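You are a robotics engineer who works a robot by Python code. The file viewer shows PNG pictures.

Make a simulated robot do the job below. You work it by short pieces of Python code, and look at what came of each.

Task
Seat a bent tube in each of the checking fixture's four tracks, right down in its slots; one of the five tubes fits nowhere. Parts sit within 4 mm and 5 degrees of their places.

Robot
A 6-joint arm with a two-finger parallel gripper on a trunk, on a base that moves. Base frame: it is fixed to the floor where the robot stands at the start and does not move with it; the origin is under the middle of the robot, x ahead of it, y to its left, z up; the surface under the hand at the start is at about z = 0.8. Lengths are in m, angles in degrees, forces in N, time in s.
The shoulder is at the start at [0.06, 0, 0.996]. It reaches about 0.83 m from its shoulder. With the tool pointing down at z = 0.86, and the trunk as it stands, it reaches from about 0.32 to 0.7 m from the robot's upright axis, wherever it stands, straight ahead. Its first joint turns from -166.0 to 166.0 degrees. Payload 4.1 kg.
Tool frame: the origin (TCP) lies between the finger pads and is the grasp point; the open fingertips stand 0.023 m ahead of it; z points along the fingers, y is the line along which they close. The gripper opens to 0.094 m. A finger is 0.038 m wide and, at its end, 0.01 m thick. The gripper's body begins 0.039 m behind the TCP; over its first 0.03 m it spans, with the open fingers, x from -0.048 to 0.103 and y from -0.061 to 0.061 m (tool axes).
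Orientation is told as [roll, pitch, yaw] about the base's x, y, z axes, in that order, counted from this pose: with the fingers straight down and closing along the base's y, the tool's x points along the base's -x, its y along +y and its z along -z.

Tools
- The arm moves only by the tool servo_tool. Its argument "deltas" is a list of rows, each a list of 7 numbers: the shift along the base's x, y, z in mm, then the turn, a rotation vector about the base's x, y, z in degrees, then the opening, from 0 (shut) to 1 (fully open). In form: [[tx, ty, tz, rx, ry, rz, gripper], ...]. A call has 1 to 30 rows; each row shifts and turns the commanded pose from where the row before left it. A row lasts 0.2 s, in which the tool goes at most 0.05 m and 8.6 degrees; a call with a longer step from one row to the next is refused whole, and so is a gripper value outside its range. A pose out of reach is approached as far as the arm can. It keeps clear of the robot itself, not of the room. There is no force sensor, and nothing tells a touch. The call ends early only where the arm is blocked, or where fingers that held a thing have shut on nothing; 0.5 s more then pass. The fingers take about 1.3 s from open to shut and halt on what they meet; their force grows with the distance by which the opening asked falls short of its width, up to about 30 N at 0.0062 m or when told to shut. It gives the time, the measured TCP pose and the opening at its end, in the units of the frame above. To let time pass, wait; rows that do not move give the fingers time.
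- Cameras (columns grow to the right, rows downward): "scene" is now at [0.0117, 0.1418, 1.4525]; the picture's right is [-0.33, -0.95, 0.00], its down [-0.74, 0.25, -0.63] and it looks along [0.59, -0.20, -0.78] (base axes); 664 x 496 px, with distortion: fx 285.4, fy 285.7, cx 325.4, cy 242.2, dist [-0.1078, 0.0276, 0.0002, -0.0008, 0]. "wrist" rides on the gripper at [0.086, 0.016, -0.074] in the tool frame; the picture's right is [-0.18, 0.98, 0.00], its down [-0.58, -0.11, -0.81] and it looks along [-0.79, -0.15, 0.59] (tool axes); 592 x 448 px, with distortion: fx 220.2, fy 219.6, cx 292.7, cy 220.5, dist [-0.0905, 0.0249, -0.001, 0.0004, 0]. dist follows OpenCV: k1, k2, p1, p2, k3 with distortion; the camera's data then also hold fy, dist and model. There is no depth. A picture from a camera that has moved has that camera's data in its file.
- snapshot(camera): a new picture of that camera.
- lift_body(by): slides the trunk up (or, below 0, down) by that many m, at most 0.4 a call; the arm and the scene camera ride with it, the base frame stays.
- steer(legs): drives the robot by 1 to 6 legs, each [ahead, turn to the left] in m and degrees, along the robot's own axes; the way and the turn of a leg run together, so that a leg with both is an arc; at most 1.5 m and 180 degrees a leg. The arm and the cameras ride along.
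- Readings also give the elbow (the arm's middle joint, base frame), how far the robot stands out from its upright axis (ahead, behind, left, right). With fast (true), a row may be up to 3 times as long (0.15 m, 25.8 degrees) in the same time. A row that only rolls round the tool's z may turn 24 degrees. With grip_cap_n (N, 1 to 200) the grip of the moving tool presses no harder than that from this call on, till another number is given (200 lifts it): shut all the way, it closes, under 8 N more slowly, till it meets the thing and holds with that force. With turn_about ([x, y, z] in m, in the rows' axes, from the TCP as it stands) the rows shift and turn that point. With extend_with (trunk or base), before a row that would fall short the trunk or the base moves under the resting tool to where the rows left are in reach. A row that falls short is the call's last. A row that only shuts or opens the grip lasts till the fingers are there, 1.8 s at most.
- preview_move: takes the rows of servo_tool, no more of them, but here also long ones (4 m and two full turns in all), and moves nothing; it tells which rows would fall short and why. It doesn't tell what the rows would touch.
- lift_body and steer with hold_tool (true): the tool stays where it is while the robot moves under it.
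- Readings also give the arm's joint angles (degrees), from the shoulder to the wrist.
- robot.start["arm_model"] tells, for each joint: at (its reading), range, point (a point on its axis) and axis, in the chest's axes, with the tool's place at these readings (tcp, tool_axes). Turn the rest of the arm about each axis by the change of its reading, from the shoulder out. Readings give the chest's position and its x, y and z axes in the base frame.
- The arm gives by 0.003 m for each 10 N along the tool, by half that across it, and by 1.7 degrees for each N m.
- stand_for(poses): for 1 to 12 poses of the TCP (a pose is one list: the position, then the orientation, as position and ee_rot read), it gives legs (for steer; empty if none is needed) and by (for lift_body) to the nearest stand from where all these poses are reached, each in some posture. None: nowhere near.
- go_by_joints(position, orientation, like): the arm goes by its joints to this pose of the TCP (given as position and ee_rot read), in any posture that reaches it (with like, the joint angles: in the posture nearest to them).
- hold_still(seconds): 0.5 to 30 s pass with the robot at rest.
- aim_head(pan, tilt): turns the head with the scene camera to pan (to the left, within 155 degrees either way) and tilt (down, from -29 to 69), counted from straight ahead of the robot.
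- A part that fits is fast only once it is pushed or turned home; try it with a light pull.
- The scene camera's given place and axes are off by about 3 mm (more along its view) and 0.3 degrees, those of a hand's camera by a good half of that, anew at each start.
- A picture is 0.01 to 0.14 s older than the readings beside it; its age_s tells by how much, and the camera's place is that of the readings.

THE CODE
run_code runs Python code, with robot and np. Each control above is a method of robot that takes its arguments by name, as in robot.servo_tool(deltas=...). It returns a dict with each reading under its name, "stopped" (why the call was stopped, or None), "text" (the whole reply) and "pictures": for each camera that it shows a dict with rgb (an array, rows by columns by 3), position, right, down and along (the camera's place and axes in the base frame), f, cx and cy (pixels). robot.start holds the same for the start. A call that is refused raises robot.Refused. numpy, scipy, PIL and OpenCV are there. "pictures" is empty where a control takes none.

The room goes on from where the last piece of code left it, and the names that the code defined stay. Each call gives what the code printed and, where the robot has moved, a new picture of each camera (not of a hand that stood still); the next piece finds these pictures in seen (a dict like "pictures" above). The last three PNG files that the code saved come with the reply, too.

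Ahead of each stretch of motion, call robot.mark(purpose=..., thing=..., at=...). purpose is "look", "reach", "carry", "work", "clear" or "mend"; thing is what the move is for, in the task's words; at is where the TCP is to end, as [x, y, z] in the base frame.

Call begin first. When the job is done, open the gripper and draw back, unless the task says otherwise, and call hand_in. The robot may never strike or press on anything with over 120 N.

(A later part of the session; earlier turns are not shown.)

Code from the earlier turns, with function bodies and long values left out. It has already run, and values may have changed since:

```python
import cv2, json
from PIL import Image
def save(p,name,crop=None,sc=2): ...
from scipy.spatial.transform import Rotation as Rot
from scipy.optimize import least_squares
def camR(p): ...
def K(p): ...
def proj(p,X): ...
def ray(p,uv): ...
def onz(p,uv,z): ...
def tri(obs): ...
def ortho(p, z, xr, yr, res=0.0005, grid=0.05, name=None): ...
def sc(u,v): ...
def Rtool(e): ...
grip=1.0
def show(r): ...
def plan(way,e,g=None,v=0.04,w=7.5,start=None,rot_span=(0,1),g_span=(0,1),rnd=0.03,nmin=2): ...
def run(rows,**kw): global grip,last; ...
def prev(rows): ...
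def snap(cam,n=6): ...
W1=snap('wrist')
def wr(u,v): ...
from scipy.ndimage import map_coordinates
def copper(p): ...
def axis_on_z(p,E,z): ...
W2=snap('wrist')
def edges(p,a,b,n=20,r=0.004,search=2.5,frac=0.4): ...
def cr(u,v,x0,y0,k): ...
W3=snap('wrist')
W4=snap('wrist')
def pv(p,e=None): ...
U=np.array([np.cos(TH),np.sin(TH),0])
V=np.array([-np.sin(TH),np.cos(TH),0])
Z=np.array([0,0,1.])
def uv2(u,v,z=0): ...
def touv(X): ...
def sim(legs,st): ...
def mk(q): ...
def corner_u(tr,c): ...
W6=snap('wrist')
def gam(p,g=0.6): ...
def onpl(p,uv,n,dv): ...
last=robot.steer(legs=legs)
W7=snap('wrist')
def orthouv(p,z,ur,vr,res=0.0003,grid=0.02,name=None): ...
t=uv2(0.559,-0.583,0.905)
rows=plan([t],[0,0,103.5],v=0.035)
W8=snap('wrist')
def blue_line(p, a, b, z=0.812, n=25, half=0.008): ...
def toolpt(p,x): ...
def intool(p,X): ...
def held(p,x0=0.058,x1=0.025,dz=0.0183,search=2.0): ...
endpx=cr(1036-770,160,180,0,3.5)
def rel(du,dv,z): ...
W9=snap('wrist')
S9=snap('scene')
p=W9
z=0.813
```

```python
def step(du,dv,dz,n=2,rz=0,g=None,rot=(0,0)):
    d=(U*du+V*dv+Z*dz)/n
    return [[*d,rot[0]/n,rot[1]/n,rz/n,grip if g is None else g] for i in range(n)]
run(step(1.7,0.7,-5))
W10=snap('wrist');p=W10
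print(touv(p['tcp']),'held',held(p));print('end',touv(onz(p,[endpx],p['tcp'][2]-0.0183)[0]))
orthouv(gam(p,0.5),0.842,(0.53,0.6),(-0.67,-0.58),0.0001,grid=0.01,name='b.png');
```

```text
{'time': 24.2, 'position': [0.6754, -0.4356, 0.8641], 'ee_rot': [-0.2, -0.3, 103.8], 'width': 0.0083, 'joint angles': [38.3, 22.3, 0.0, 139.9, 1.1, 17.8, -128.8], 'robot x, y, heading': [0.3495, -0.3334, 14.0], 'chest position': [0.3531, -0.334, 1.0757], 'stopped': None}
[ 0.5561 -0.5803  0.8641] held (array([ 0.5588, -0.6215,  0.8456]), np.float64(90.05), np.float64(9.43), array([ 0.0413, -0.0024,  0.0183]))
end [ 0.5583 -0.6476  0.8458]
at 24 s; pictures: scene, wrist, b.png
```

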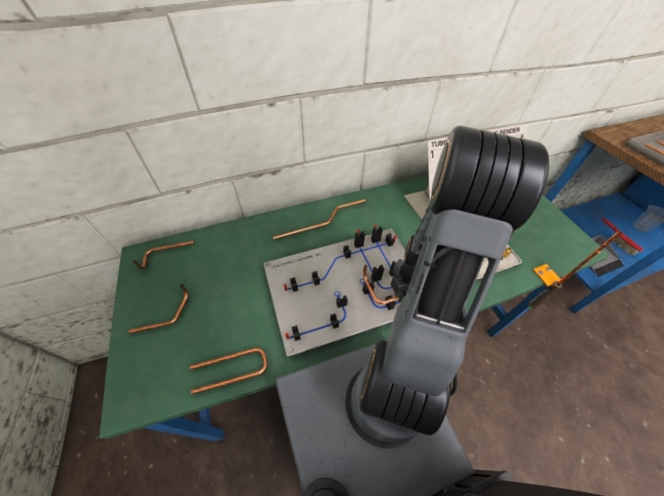

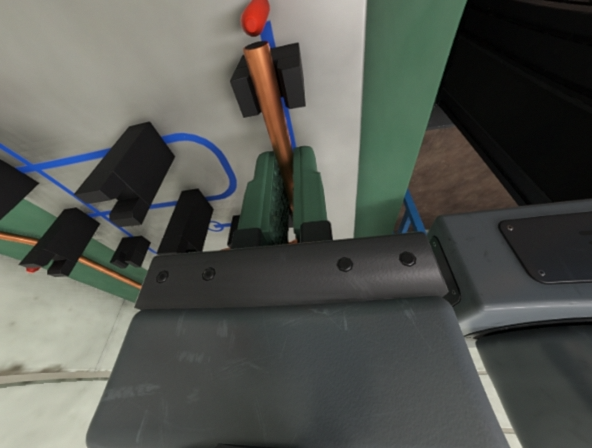

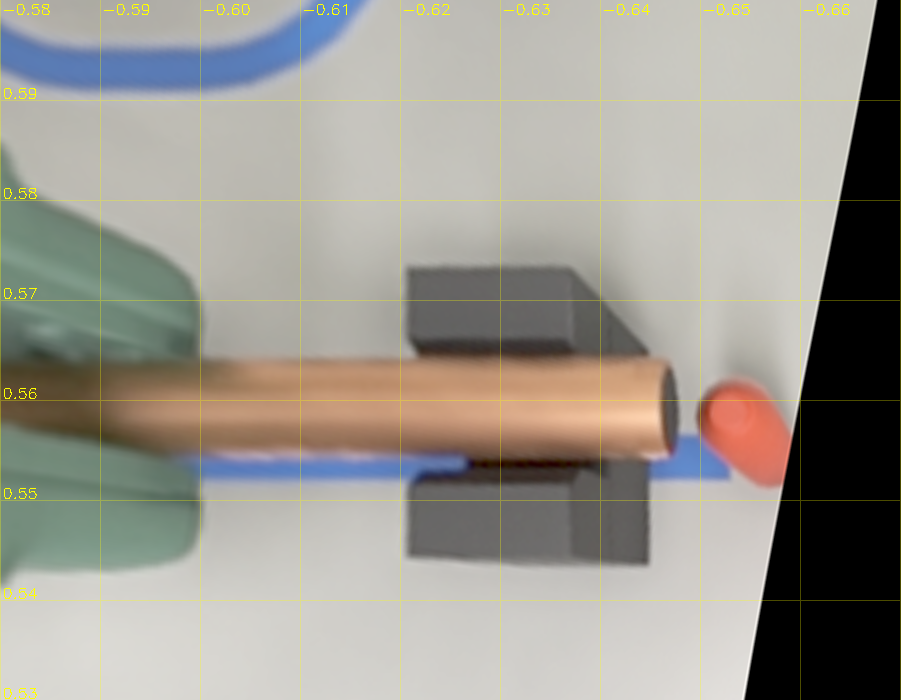

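```python
run(step(0,0,-13,n=3))
W11=snap('wrist');S11=snap('scene');p=W11
print(touv(p['tcp']),'held',held(p));print('end',touv(onz(p,[endpx],p['tcp'][2]-0.0183)[0]))
save(np.hstack([gam(q)['rgb'][0:260,190:350] for q in (W10,W11)]),'a.png',None,4.5)
save(S11,'c.png',(340,235,420,320),11)
```

```text
{'time': 25.0, 'position': [0.6771, -0.4389, 0.8571], 'ee_rot': [-0.1, 0.5, 103.4], 'width': 0.0083, 'joint angles': [38.0, 23.8, 0.0, 139.8, -1.3, 16.0, -126.1], 'robot x, y, heading': [0.3495, -0.3334, 14.0], 'chest position': [0.3523, -0.3328, 1.0754], 'stopped': None}
[ 0.557  -0.5839  0.8571] held (array([ 0.5587, -0.6254,  0.8392]), np.float64(89.95), np.float64(8.22), array([ 0.0414, -0.0017,  0.0183]))
end [ 0.5584 -0.6477  0.8388]
at 25 s; pictures: scene, wrist, a.png, c.png
```

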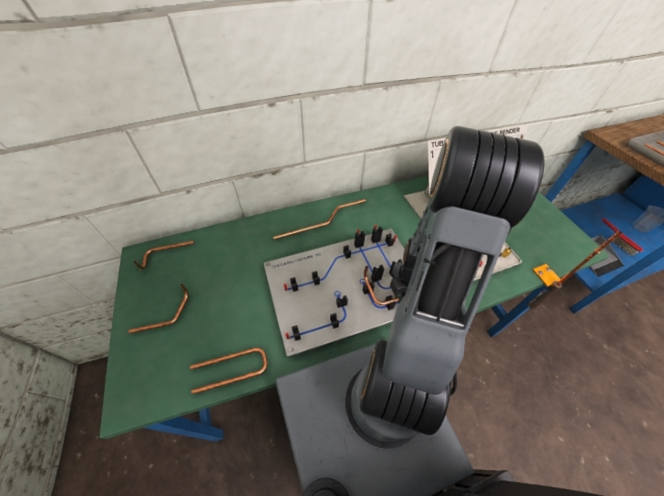

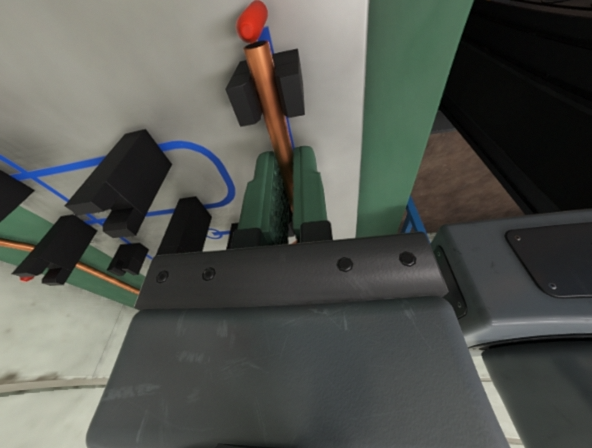

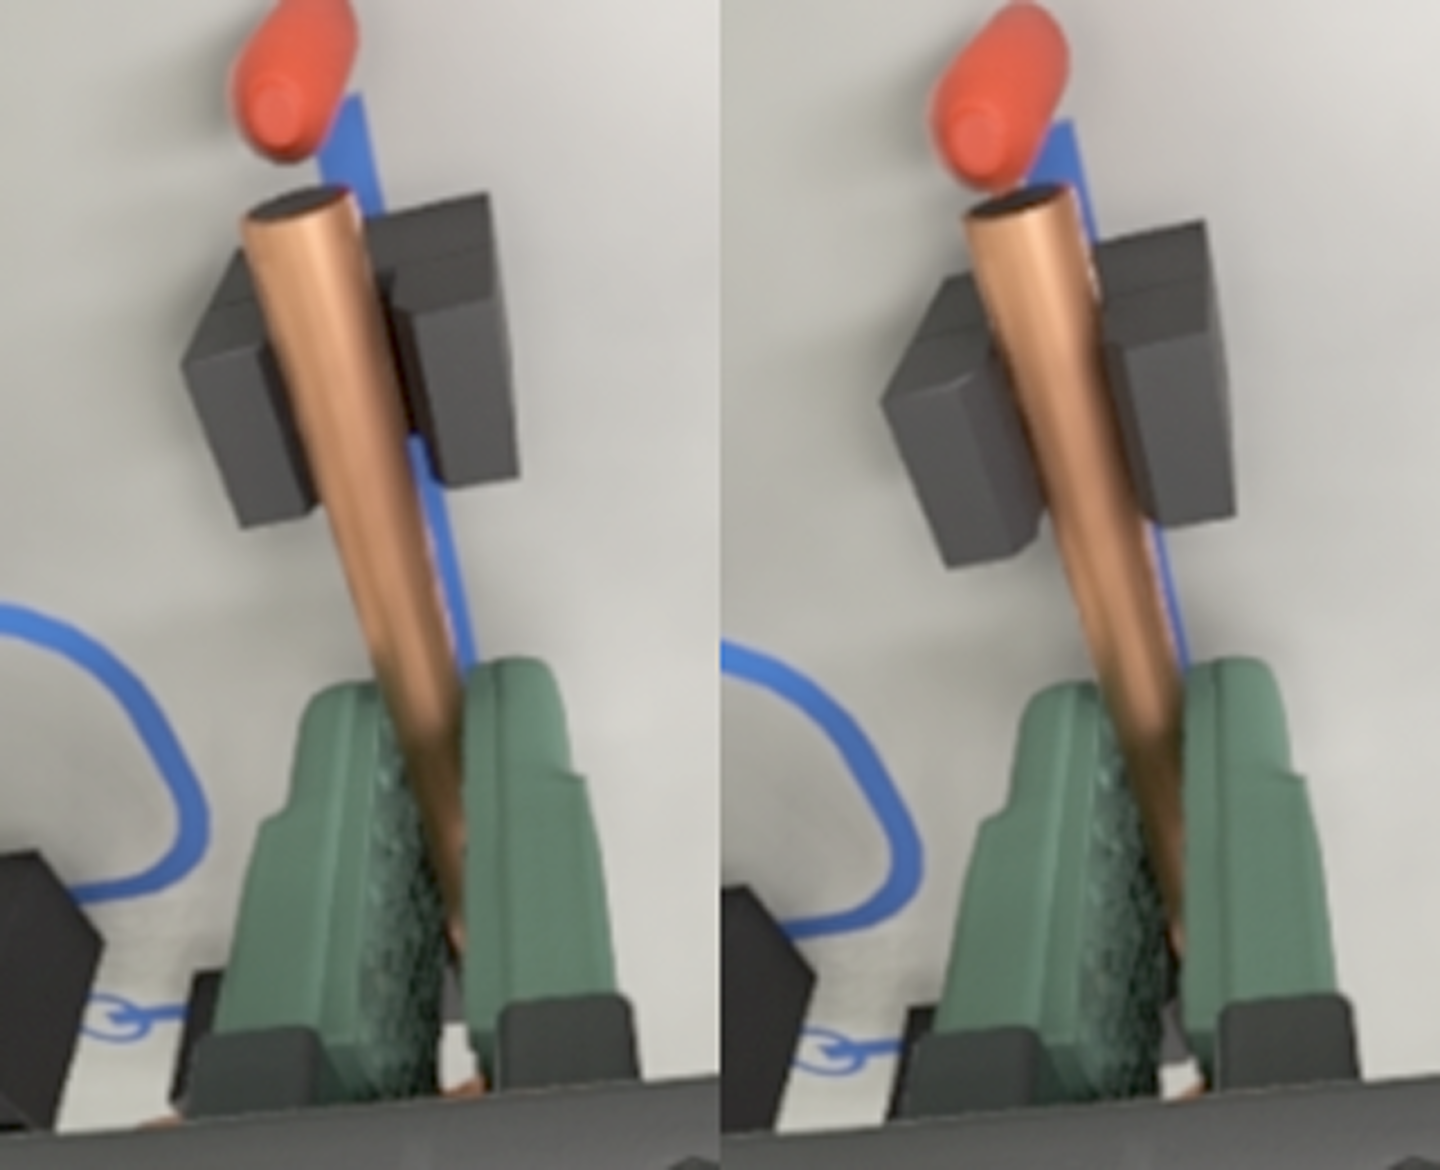

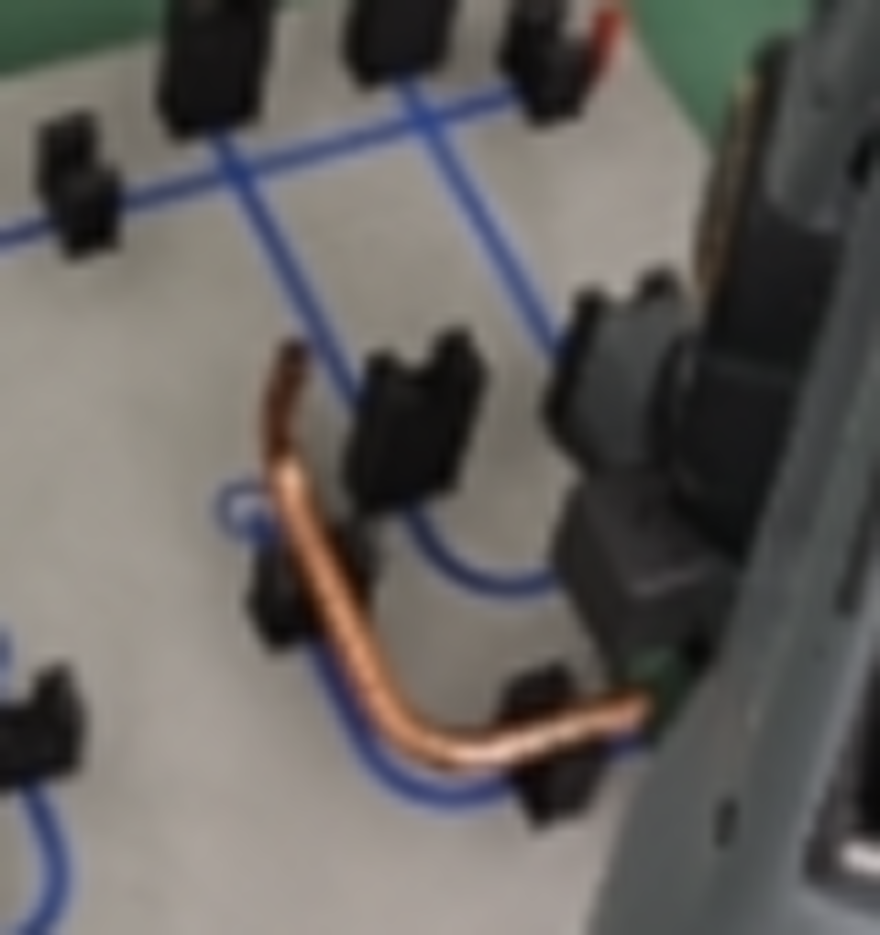

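```python
save(gam(W8,0.45),'a.png',(110,85,240,235),8)
save(gam(W7,0.45),'b.png',(345,70,400,120),16)
save(gam(W11,0.45),'c.png',(0,110,250,290),6)
def height(p,base,tops,z0=0.812):
    B=onz(p,[base],z0)[0];o=p['position'];out=[]
    for t in tops:
        d=ray(p,[t])[0];k=(B-o)[:2]@d[:2]/(d[:2]@d[:2]);out.append(round(float((o+k*d)[2]),4))
    return touv(B),out
c3=lambda u,v:cr(u,v,0,0,3.2)
print(height(W8,c3(570,301),[c3(497,405),c3(465,444)]))
print(height(W8,c3(627,405),[c3(553,559)]))
print(height(W8,c3(517,313),[c3(394,462)]))
print(height(W8,c3(153,328),[c3(48,397)]))
print(height(W8,c3(527,692),[c3(500,758)]))
print(height(W7,c3(553,93),[c3(513,114),c3(490,128)]))
```

```text
(array([ 0.6429, -0.6151,  0.812 ]), [0.8561, 0.8698])
(array([ 0.6432, -0.5879,  0.812 ]), [0.8706])
(array([ 0.657 , -0.6154,  0.812 ]), [0.8718])
(array([ 0.7486, -0.6309,  0.812 ]), [0.8438])
(array([ 0.7499, -0.4811,  0.812 ]), [0.8435])
(array([ 0.7455, -0.632 ,  0.812 ]), [0.8406, 0.8554])
at 25 s; pictures: a.png, b.png, c.png
```

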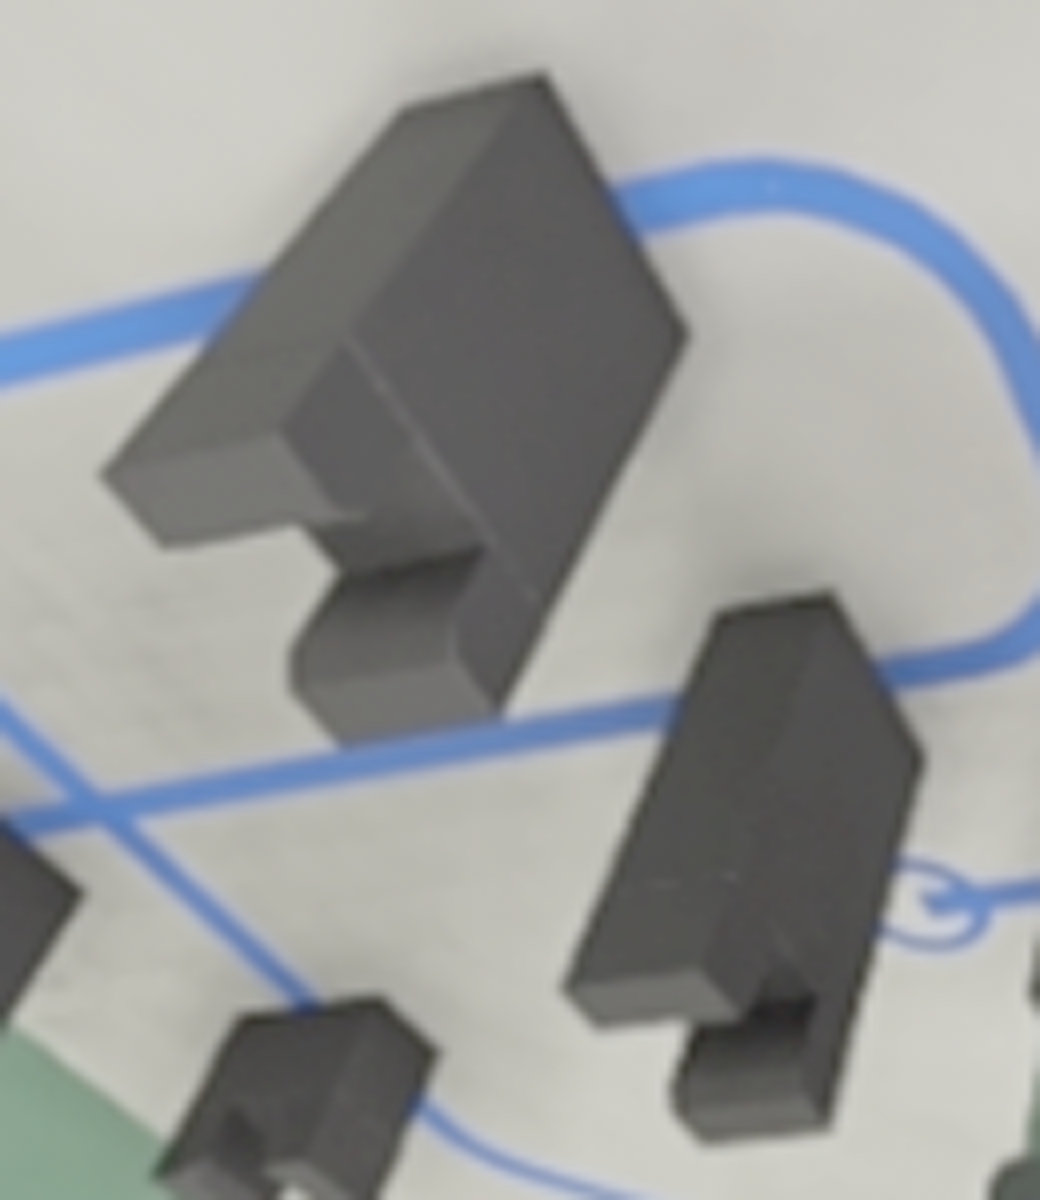

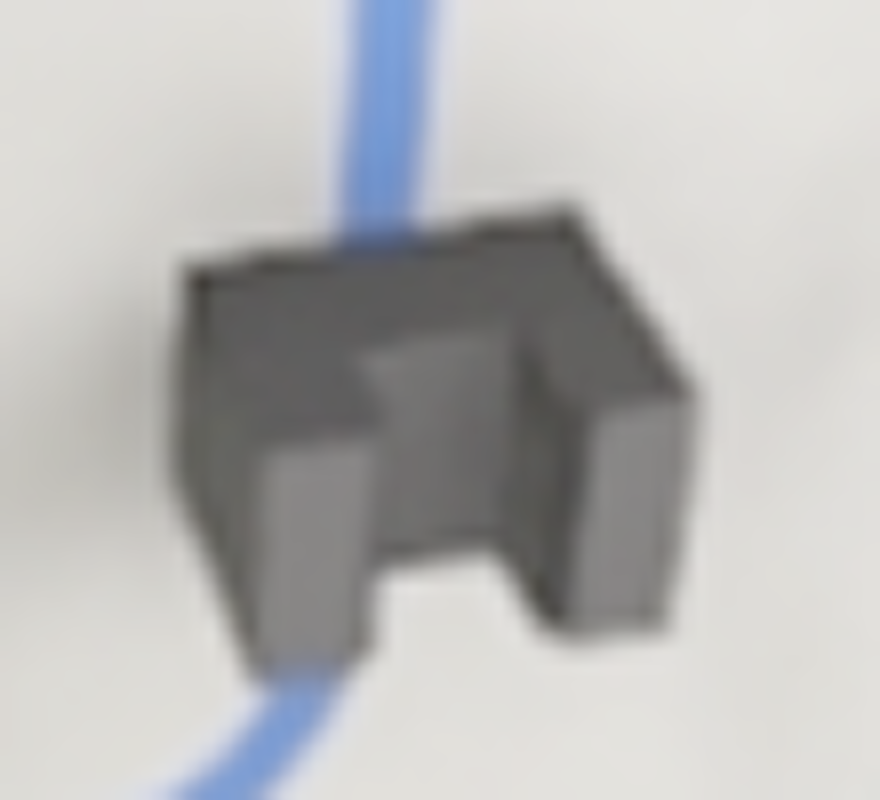

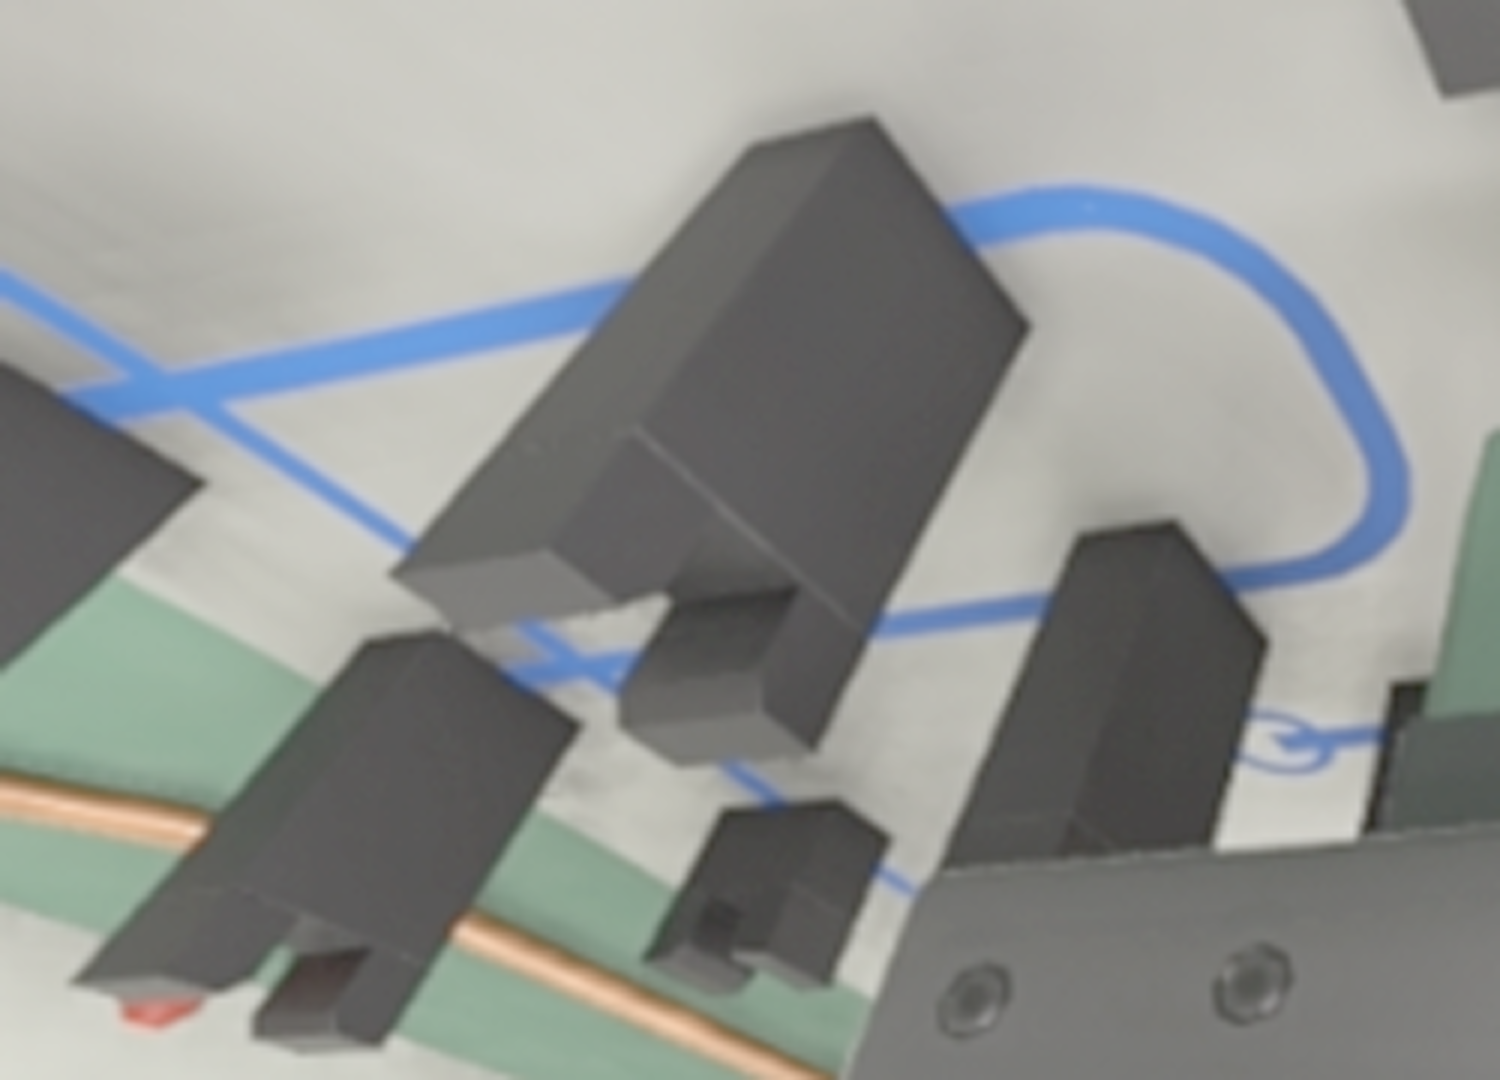

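```python
PAR=dict(a=0.008,b=0.014,hl=0.032,ht=0.058,dep=0.014,uT=0.650,uT2=0.785,vR=-0.6015,vL=-0.541,uZ=0.760,vZ3=-0.489,vZ4=-0.639,uA=0.559,vA1=-0.629,vA2=-0.539,uA3=0.621,vA=-0.501)
ZP=0.812
def posts(P):
    return dict(T1=(P['uT'],P['vR'],'u',P['ht']),T2=(P['uT'],P['vL'],'u',P['ht']),T3=(P['uT2'],P['vR'],'u',P['ht']),T4=(P['uT2'],P['vL'],'u',P['ht']),
      Z3=(P['uZ'],P['vZ3'],'v',P['hl']),Z4=(P['uZ'],P['vZ4'],'v',P['hl']),A1=(P['uA'],P['vA1'],'v',P['hl']),A2=(P['uA'],P['vA2'],'v',P['hl']),A3=(P['uA3'],P['vA'],'u',P['hl']))
def ppt(P,n,su,sv,l):
    u,v,ax,h=posts(P)[n];hu,hv=(P['a'],P['b']) if ax=='u' else (P['b'],P['a'])
    return uv2(u+su*hu,v+sv*hv,ZP+[0,h-P['dep'],h][l])
c6=lambda u,v:cr(u,v,0,110,6);c45=lambda u,v:cr(u-720,v,190,0,4.5);c8=lambda u,v:cr(u,v,110,85,8);c16=lambda u,v:cr(u,v,345,70,16)
O11=[('T1',-1,-1,0,c6(873,117)),('T1',1,-1,0,c6(752,147)),('T1',-1,1,0,c6(1031,326)),('T1',-1,-1,1,c6(636,428)),('T1',-1,1,1,c6(866,630)),('T1',-1,-1,2,c6(548,549)),('T1',1,-1,2,c6(390,574)),('T1',-1,1,2,c6(817,749)),('T1',1,1,2,c6(677,767)),
('T2',-1,-1,0,c6(1173,520)),('T2',1,-1,0,c6(1078,536)),('T2',-1,1,0,c6(1269,643)),('T3',-1,1,0,c6(206,484)),('T4',-1,-1,0,c6(438,631)),('T4',-1,1,0,c6(583,723)),('T4',1,-1,2,c6(72,980)),('T4',-1,1,2,c6(382,1047)),
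('Z3',-1,-1,0,c6(835,799)),('Z3',1,-1,0,c6(722,810)),('Z3',-1,1,0,c6(891,837)),('Z3',1,-1,2,c6(643,960)),
('A1',-1,-1,0,c45(1204,220)),('A1',1,-1,0,c45(947,279)),('A1',1,-1,2,c45(880,402)),('A1',1,1,2,c45(948,569)),('A1',-1,1,2,c45(1237,515)),('A1',-1,-1,2,c45(1215,328))]
O8=[('T1',-1,-1,0,c8(546,69)),('T1',1,-1,0,c8(405,105)),('T1',-1,1,0,c8(691,335)),('T1',-1,-1,1,c8(346,338)),('T1',-1,-1,2,c8(277,428)),('T1',1,-1,2,c8(99,474)),('T1',-1,1,2,c8(503,715)),('T1',1,1,2,c8(343,748)),
('T2',-1,-1,0,c8(833,590)),('T2',1,-1,0,c8(717,610)),('T2',-1,1,0,c8(926,760)),('T2',1,-1,2,c8(562,990)),('T2',-1,1,2,c8(830,1130)),('T2',1,1,2,c8(703,1143)),
('Z3',-1,-1,0,c8(381,995)),('Z3',1,-1,0,c8(242,1016)),('Z3',-1,1,0,c8(440,1050)),('T3',-1,-1,0,c3(133,412)),('T3',-1,1,0,c3(232,495)),('T4',-1,-1,0,c3(325,576)),('T4',-1,1,0,c3(385,629)),('Z4',-1,-1,0,c3(71,254)),('Z4',-1,1,0,c3(154,328)),('A1',-1,-1,0,c3(974,84)),('A1',1,-1,0,c3(833,116)),('A1',-1,1,2,c3(993,233))]
O7=[('A2',1,-1,0,c16(182,262)),('A2',-1,-1,0,c16(578,207)),('A2',-1,-1,2,c16(697,390)),('A2',-1,1,2,c16(670,630)),('A2',1,1,2,c16(255,680)),('A2',1,-1,2,c16(262,450)),
('A3',1,-1,0,c3(994,385)),('A3',-1,-1,0,c3(1033,379)),('A3',-1,1,2,c3(1044,482)),('A3',1,1,2,c3(1005,487)),('T1',-1,-1,0,c3(907,77)),('T1',1,-1,0,c3(857,89)),('T1',-1,1,2,c3(921,250)),('T2',-1,-1,0,c3(941,286)),('T2',-1,1,2,c3(956,443)),
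('T3',-1,-1,0,c3(502,180)),('T3',-1,1,0,c3(549,267)),('T3',1,-1,2,c3(371,264)),('T3',1,1,2,c3(439,356)),('T4',-1,-1,0,c3(597,356)),('T4',-1,1,0,c3(631,416)),('T4',1,1,2,c3(551,511)),('Z4',-1,-1,0,c3(523,28)),('Z4',-1,1,0,c3(554,94)),('Z4',1,-1,2,c3(384,77)),('Z4',1,1,2,c3(427,148)),('Z3',-1,-1,0,c3(725,465)),('Z3',1,1,2,c3(665,546))]
def adj(p,x):
    q=dict(p);q['position']=np.array(p['position'])+x[:3];R=camR(p)@Rot.from_rotvec(x[3:6]).as_matrix().T
    q['right'],q['down'],q['along']=R;return q
keys=list(PAR);views=[(W7,O7),(W8,O8),(W11,O11)]
def res(x):
    P=dict(zip(keys,x[:len(keys)]));out=[]
    for i,(p,O) in enumerate(views):
        e=x[len(keys)+6*i:][:6];q=adj(p,e)
        out+=list((proj(q,[ppt(P,*o[:4]) for o in O])-np.array([o[4] for o in O])).ravel()/0.3)
        out+=list(e[:3]/0.001)+list(e[3:]/0.005)
    return np.array(out)
sol=least_squares(res,np.r_[list(PAR.values()),np.zeros(18)],loss='soft_l1',x_scale=0.001)
PAR=dict(zip(keys,sol.x[:len(keys)]));print({k:round(float(v),4) for k,v in PAR.items()});print(sol.x[len(keys):].reshape(3,6),np.sqrt(np.mean(sol.fun**2))*0.3)
W11a=adj(W11,sol.x[-6:])
# tube end ellipse
l,r_=c45(964,215),c45(1075,190)
dl,dr=ray(W11a,[l,r_]);ang=np.arccos(dl@dr);m=(dl+dr)/np.linalg.norm(dl+dr);X=W11a['position']+m*0.009525/2/np.sin(ang/2)
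print('tube end',touv(X),'depth under cam',W11a['position'][2]-X[2],'seat z',ZP+PAR['hl']-PAR['dep']+0.00476, 'at pick cam z',W4['position'][2],W3['position'][2])
print('slot width',touv(onpl(W11a,[c6(714,508),c6(797,585),c6(612,599),c6(762,708)],U,PAR['uT']-PAR['a'])))
```

```text
{'a': 0.0077, 'b': 0.0137, 'hl': 0.0314, 'ht': 0.0583, 'dep': 0.013, 'uT': 0.6498, 'uT2': 0.7846, 'vR': -0.6033, 'vL': -0.5428, 'uZ': 0.761, 'vZ3': -0.4926, 'vZ4': -0.6406, 'uA': 0.5588, 'vA1': -0.6304, 'vA2': -0.5411, 'uA3': 0.6203, 'vA': -0.5025}
[[ 0.0017 -0.0006  0.0007 -0.0013  0.0001 -0.0028]
 [-0.0005  0.0004 -0.0006 -0.0092 -0.0023 -0.0045]
 [-0.0005  0.0001 -0.0026 -0.0007 -0.0066 -0.0041]] 0.3443532541420708
tube end [ 0.5594 -0.6469  0.8308] depth under cam 0.100206014250383 seat z 0.835227603273004 at pick cam z 0.8982 0.8982
slot width [[ 0.6421 -0.6083  0.8581]
 [ 0.6421 -0.5984  0.8584]
 [ 0.6421 -0.611   0.8703]
 [ 0.6421 -0.5957  0.87  ]]
at 25 s; pictures: none, as the robot has not moved
```

```python
def rounded(pts,r,n=8):
    pts=[np.array(x,float) for x in pts];out=[pts[0]]
    for i in range(1,len(pts)-1):
        a,b,c=pts[i-1:i+2];d0=(b-a)/np.linalg.norm(b-a);d1=(c-b)/np.linalg.norm(c-b);an=np.arccos(d0@d1);t=r*np.tan(an/2)
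        nn=d1-d0*(d0@d1);nn/=np.linalg.norm(nn);C=b-d0*t+nn*r
        for s_ in np.linspace(0,an,n): out.append(C-nn*r*np.cos(s_)+d0*r*np.sin(s_))
    out.append(pts[-1]);return np.array(out)
def overlay(p,lines,crop,k,name=None,cols=[(0,255,255),(255,255,0),(255,0,255),(0,255,0)]):
    im=cv2.resize(p['rgb'][crop[1]:crop[3],crop[0]:crop[2]],None,fx=k,fy=k,interpolation=cv2.INTER_CUBIC)
    for j,L in lines:
        L=np.array(L);L=np.vstack([np.linspace(L[i],L[i+1],8) for i in range(len(L)-1)])
        uv=(proj(p,L)-crop[:2]+.5)*k-.5
        cv2.polylines(im,[np.round(np.clip(uv,-9000,9000)*16).astype(np.int32)],False,cols[j],1,cv2.LINE_AA,4)
    if name: Image.fromarray(im).save(name)
    return im
def postlines(P,names=None):
    out=[]
    for n in names or posts(P):
        for l in (0,2): out.append((1,[ppt(P,n,a,b,l) for a,b in ((-1,-1),(1,-1),(1,1),(-1,1),(-1,-1))]))
    return out
for q in (S9,S11):
    print(blue_line(q,(0.761,-0.51),(0.761,-0.53)),blue_line(q,(0.70,-0.543),(0.745,-0.543)),blue_line(q,(0.70,-0.603),(0.745,-0.603)),blue_line(q,(0.558,-0.29),(0.558,-0.36)))
zs=0.8352
TA=rounded([uv2(0.5588,-0.648,zs),uv2(0.5588,-0.5025,zs),uv2(0.655,-0.5025,zs),uv2(0.655,-0.5025,zs+0.048)],0.022)
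for X in (TA[5],TA[-1]): print('12mm drop px',proj(S11,X)-proj(S11,X+Z*0.012))
ims=[overlay(gam(q),postlines(PAR,['A2','A3','T2'])+[(0,TA+Z*dz)],(350,255,410,315),13) for q,dz in((S9,0.015),(S11,0))]
Image.fromarray(np.hstack(ims)).save('a.png')
```

```text
None (array([ 0.7379, -0.5423]), 0.52, 5) (array([ 0.7225, -0.6022]), 0.75, 25) (array([ 0.5571, -0.3184]), -90.18, 4)
None (array([ 0.7401, -0.5423]), 0.51, 5) (array([ 0.7225, -0.6022]), 0.72, 25) None
12mm drop px [[-0.657   2.0654]]
12mm drop px [[-0.4872  2.48  ]]
at 25 s; pictures: a.png
```

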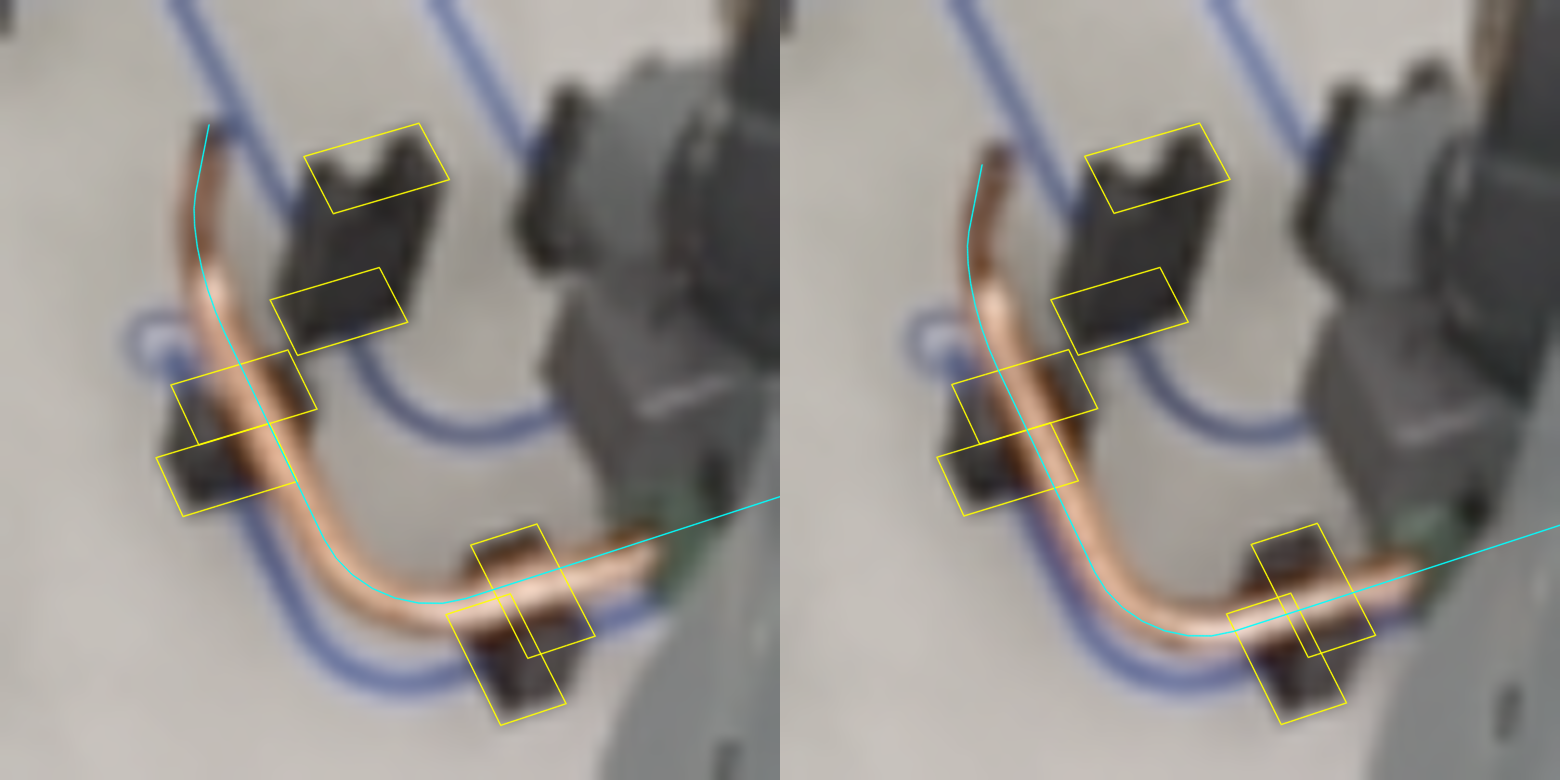

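```python
import matplotlib
```

```text
Traceback (most recent call last):
  File "code24", line 2, in <module>
    import matplotlib
ModuleNotFoundError: No module named 'matplotlib'
at 25 s; pictures: none, as the robot has not moved
```

```python
def widthprof(p,x0,x1,dz=0.0183):
    ss=np.linspace(-0.010,0.008,361);acc=[]
    im=p['rgb'].astype(float)@[0.299,0.587,0.114]
    for x in np.linspace(x0,x1,30):
        uv=proj(p,[toolpt(p,[x,s_,dz]) for s_ in ss]);acc.append(map_coordinates(im,[uv[:,1],uv[:,0]],order=3))
    f=np.mean(acc,0);return ss,f
for p,rng in ((W8,(0.035,0.048)),(W7,(0.048,0.060)),(W6,(0.048,0.06))):
    ss,f=widthprof(p,*rng);print(np.round(f[::8]).astype(int).tolist())
    g=np.gradient(f);i=np.argmax(abs(g[:110]));j=240+np.argmax(abs(g[240:]));print(ss[i],ss[j],ss[j]-ss[i],intool(p,p['position']))
save(gam(W11,0.6),'a.png',(220,20,320,140),10)
```

```text
[154, 154, 154, 154, 154, 154, 153, 154, 154, 154, 135, 106, 101, 108, 109, 105, 100, 99, 102, 108, 111, 111, 111, 111, 109, 102, 91, 81, 72, 64, 56, 49, 44, 64, 120, 163, 167, 166, 166, 166, 167, 168, 162, 127, 92, 86]
-0.0059 0.003500000000000003 0.009400000000000002 [ 0.0864  0.0164 -0.0746]
[175, 175, 175, 175, 175, 175, 175, 176, 172, 140, 114, 119, 124, 123, 120, 117, 114, 113, 118, 124, 126, 128, 132, 136, 133, 122, 109, 95, 81, 67, 58, 55, 65, 81, 78, 74, 73, 73, 72, 72, 72, 72, 73, 75, 86, 102]
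-0.006449999999999999 0.0029000000000000015 0.00935 [ 0.0876  0.0156 -0.0747]
[60, 60, 60, 59, 59, 59, 60, 60, 60, 60, 69, 93, 108, 115, 118, 117, 118, 125, 135, 139, 134, 126, 118, 112, 108, 101, 91, 82, 75, 69, 62, 56, 52, 45, 46, 55, 56, 56, 55, 55, 55, 55, 55, 56, 56, 55]
-0.005749999999999999 0.003700000000000002 0.00945 [ 0.0868  0.0161 -0.0742]
at 25 s; pictures: a.png
```

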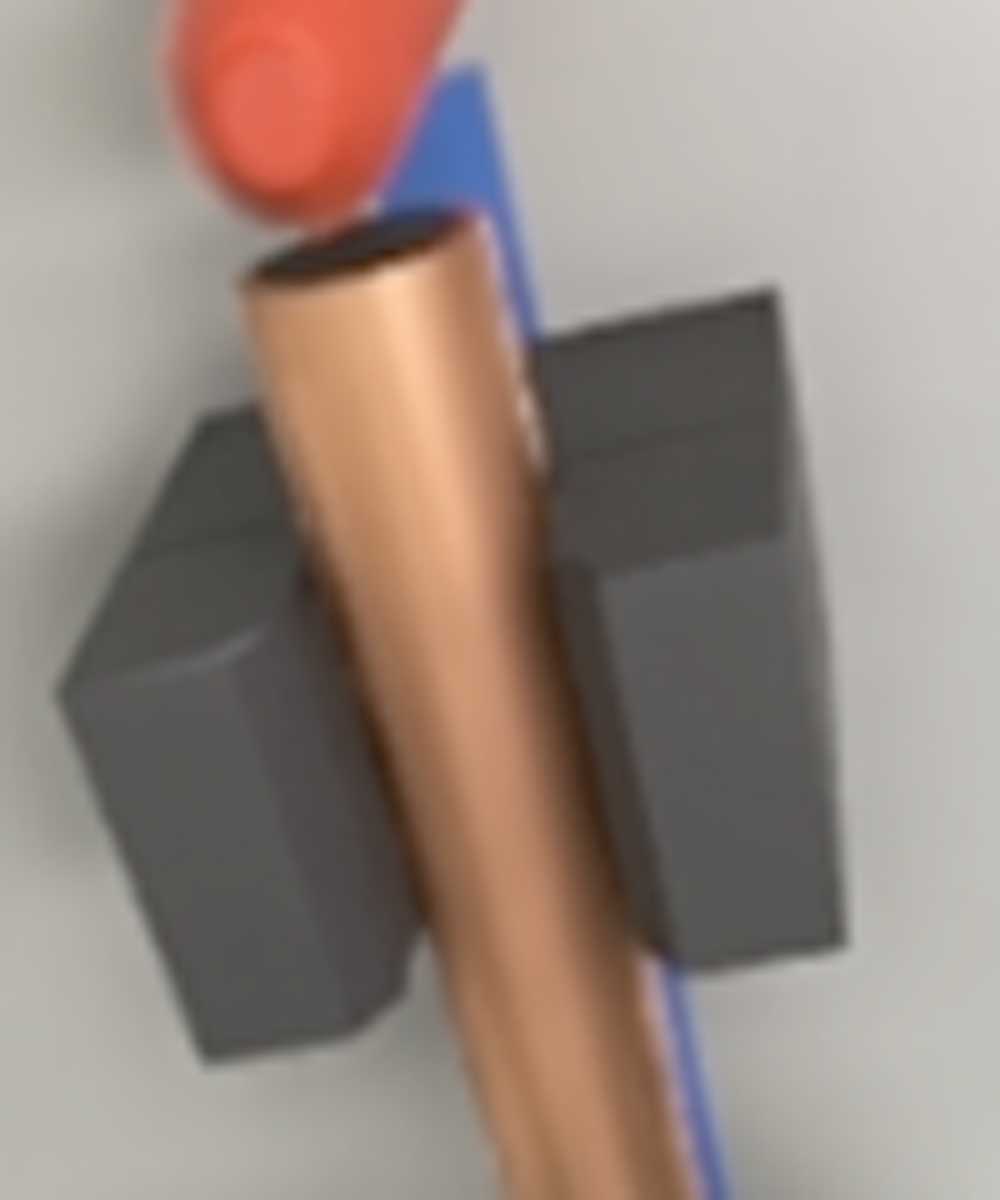

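```python
robot.mark(purpose='clear',thing='bent tube (near L)',at=list(rel(0,0,0.95)))
run([[0,0,2,0,0,0,0.15],[0,0,2,0,0,0,0.3],[0,0,1,0,0,0,0.4],[0,0,0,0,0,0,0.4]])
W12=snap('wrist');S12=snap('scene')
save(np.hstack([gam(q)['rgb'][0:260,190:350] for q in (W11,W12)]),'a.png',None,4.5)
ims=[overlay(gam(q),postlines(PAR,['A2','A3','T2'])+[(0,TA+Z*dz)],(350,255,410,315),13) for q,dz in((S11,0),(S12,0))]
Image.fromarray(np.hstack(ims)).save('b.png')
```

```text
{'time': 25.9, 'position': [0.6761, -0.4363, 0.8568], 'ee_rot': [0.2, 0.2, 103.5], 'width': 0.0377, 'joint angles': [37.9, 23.9, 0.0, 139.6, -1.0, 16.5, -126.3], 'robot x, y, heading': [0.3495, -0.3334, 14.0], 'chest position': [0.3527, -0.3325, 1.0753], 'stopped': None}
at 26 s; pictures: scene, wrist, a.png, b.png
```

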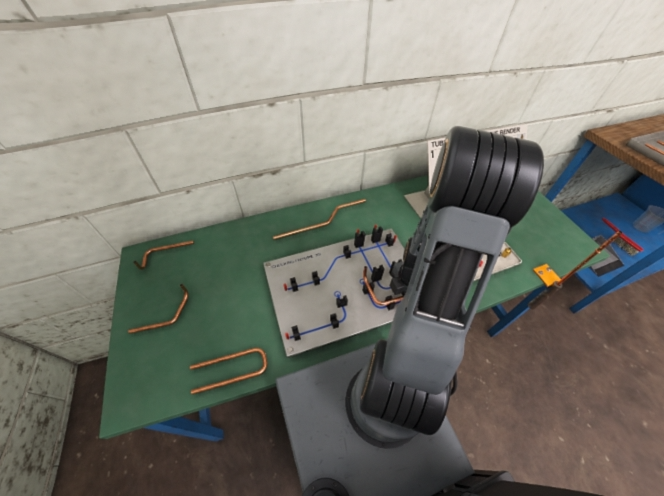

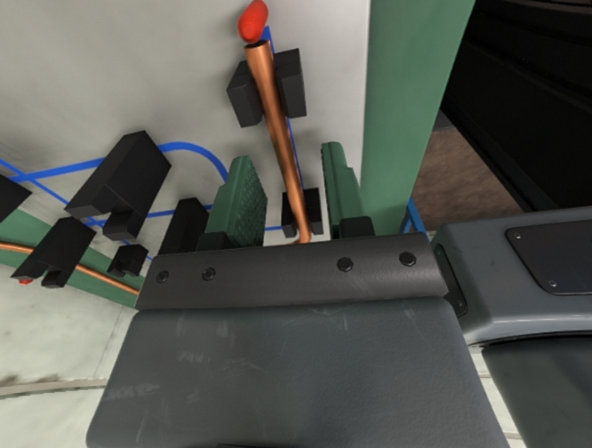

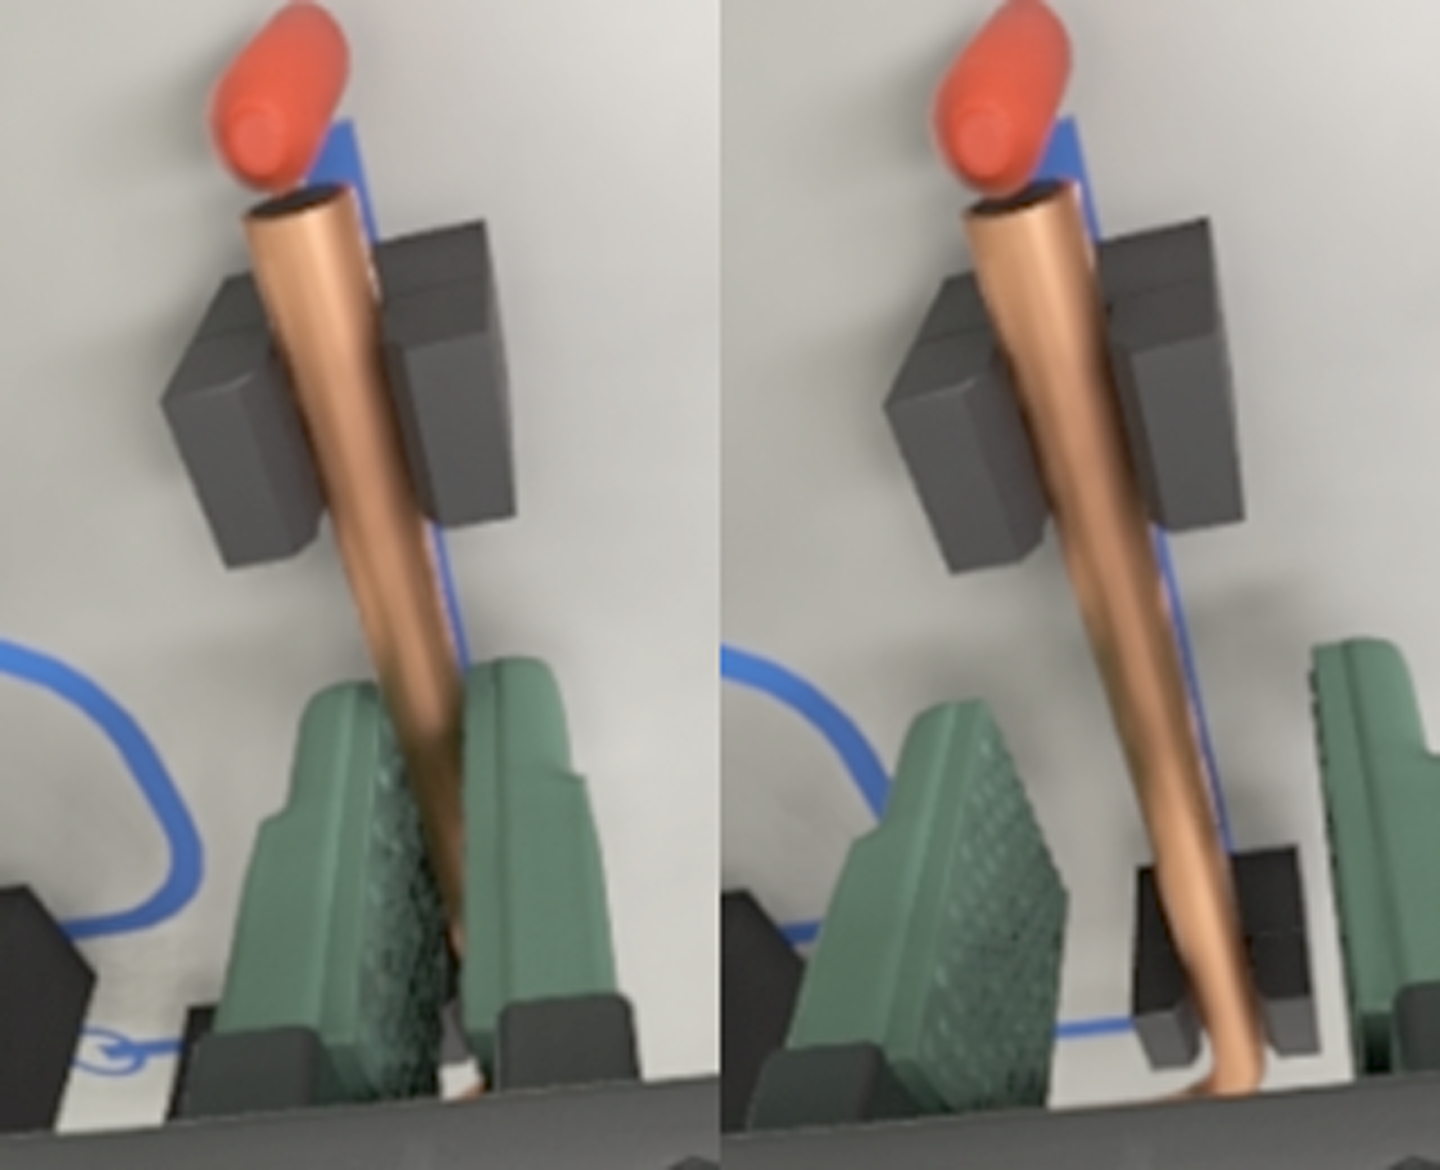

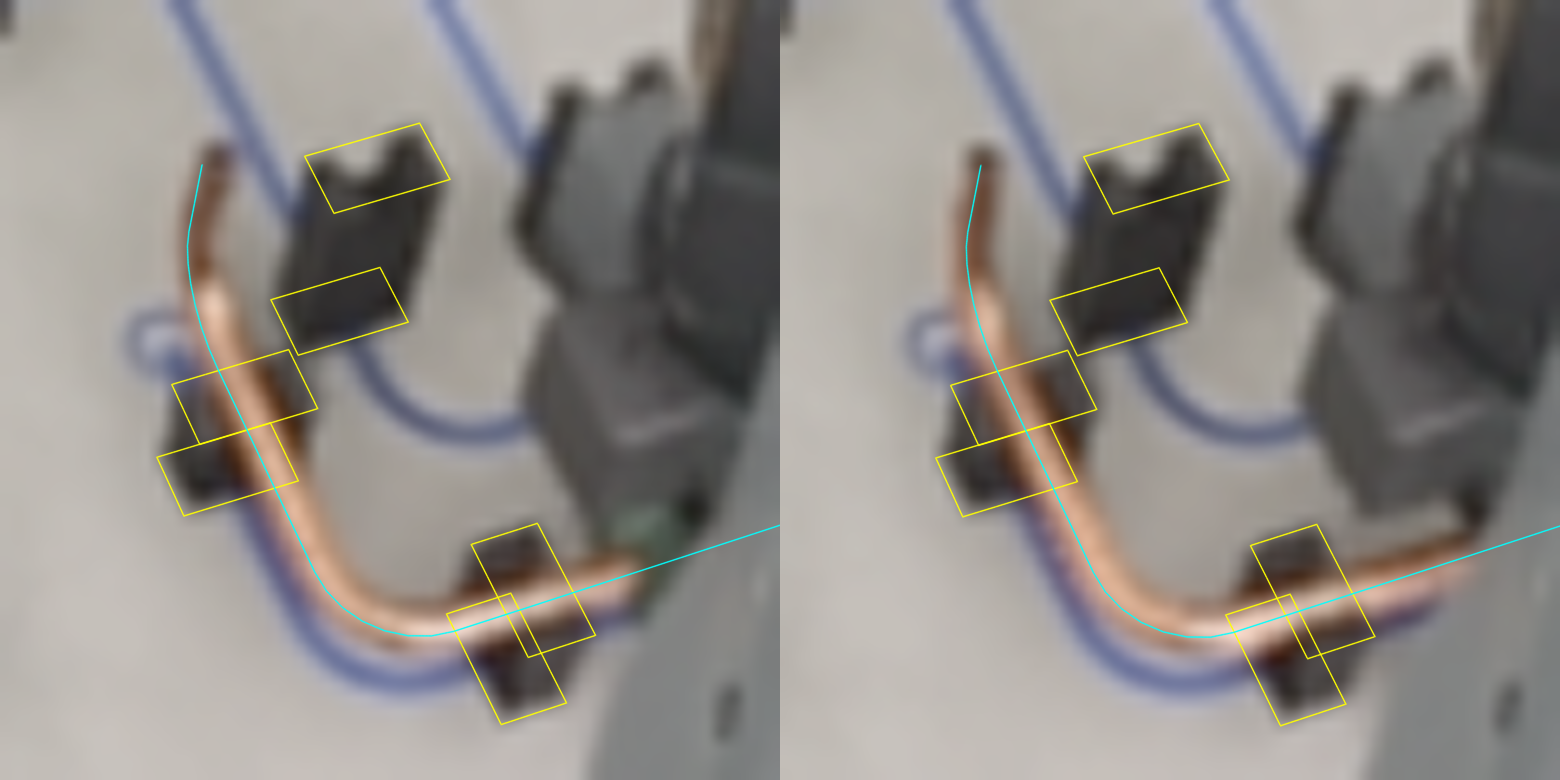

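```python
t=uv2(0.60,-0.585,0.935)
robot.mark(purpose='clear',thing='bent tube (near L)',at=list(t))
run(plan([rel(0,0,0.915),t],[0,0,100],g=0.6,g_span=(0.3,1),rot_span=(0.5,1),v=0.035))
W13=snap('wrist');S13=snap('scene')
save(gam(W13),'a.png',(120,0,420,260),5)
```

```text
{'time': 27.8, 'position': [0.72, -0.4302, 0.9359], 'ee_rot': [0.0, 0.0, 99.8], 'width': 0.0576, 'joint angles': [34.1, 13.6, 0.0, 132.1, 0.0, 34.2, -119.7], 'robot x, y, heading': [0.3495, -0.3334, 14.0], 'chest position': [0.3526, -0.3325, 1.0754], 'stopped': None}
at 28 s; pictures: scene, wrist, a.png
```

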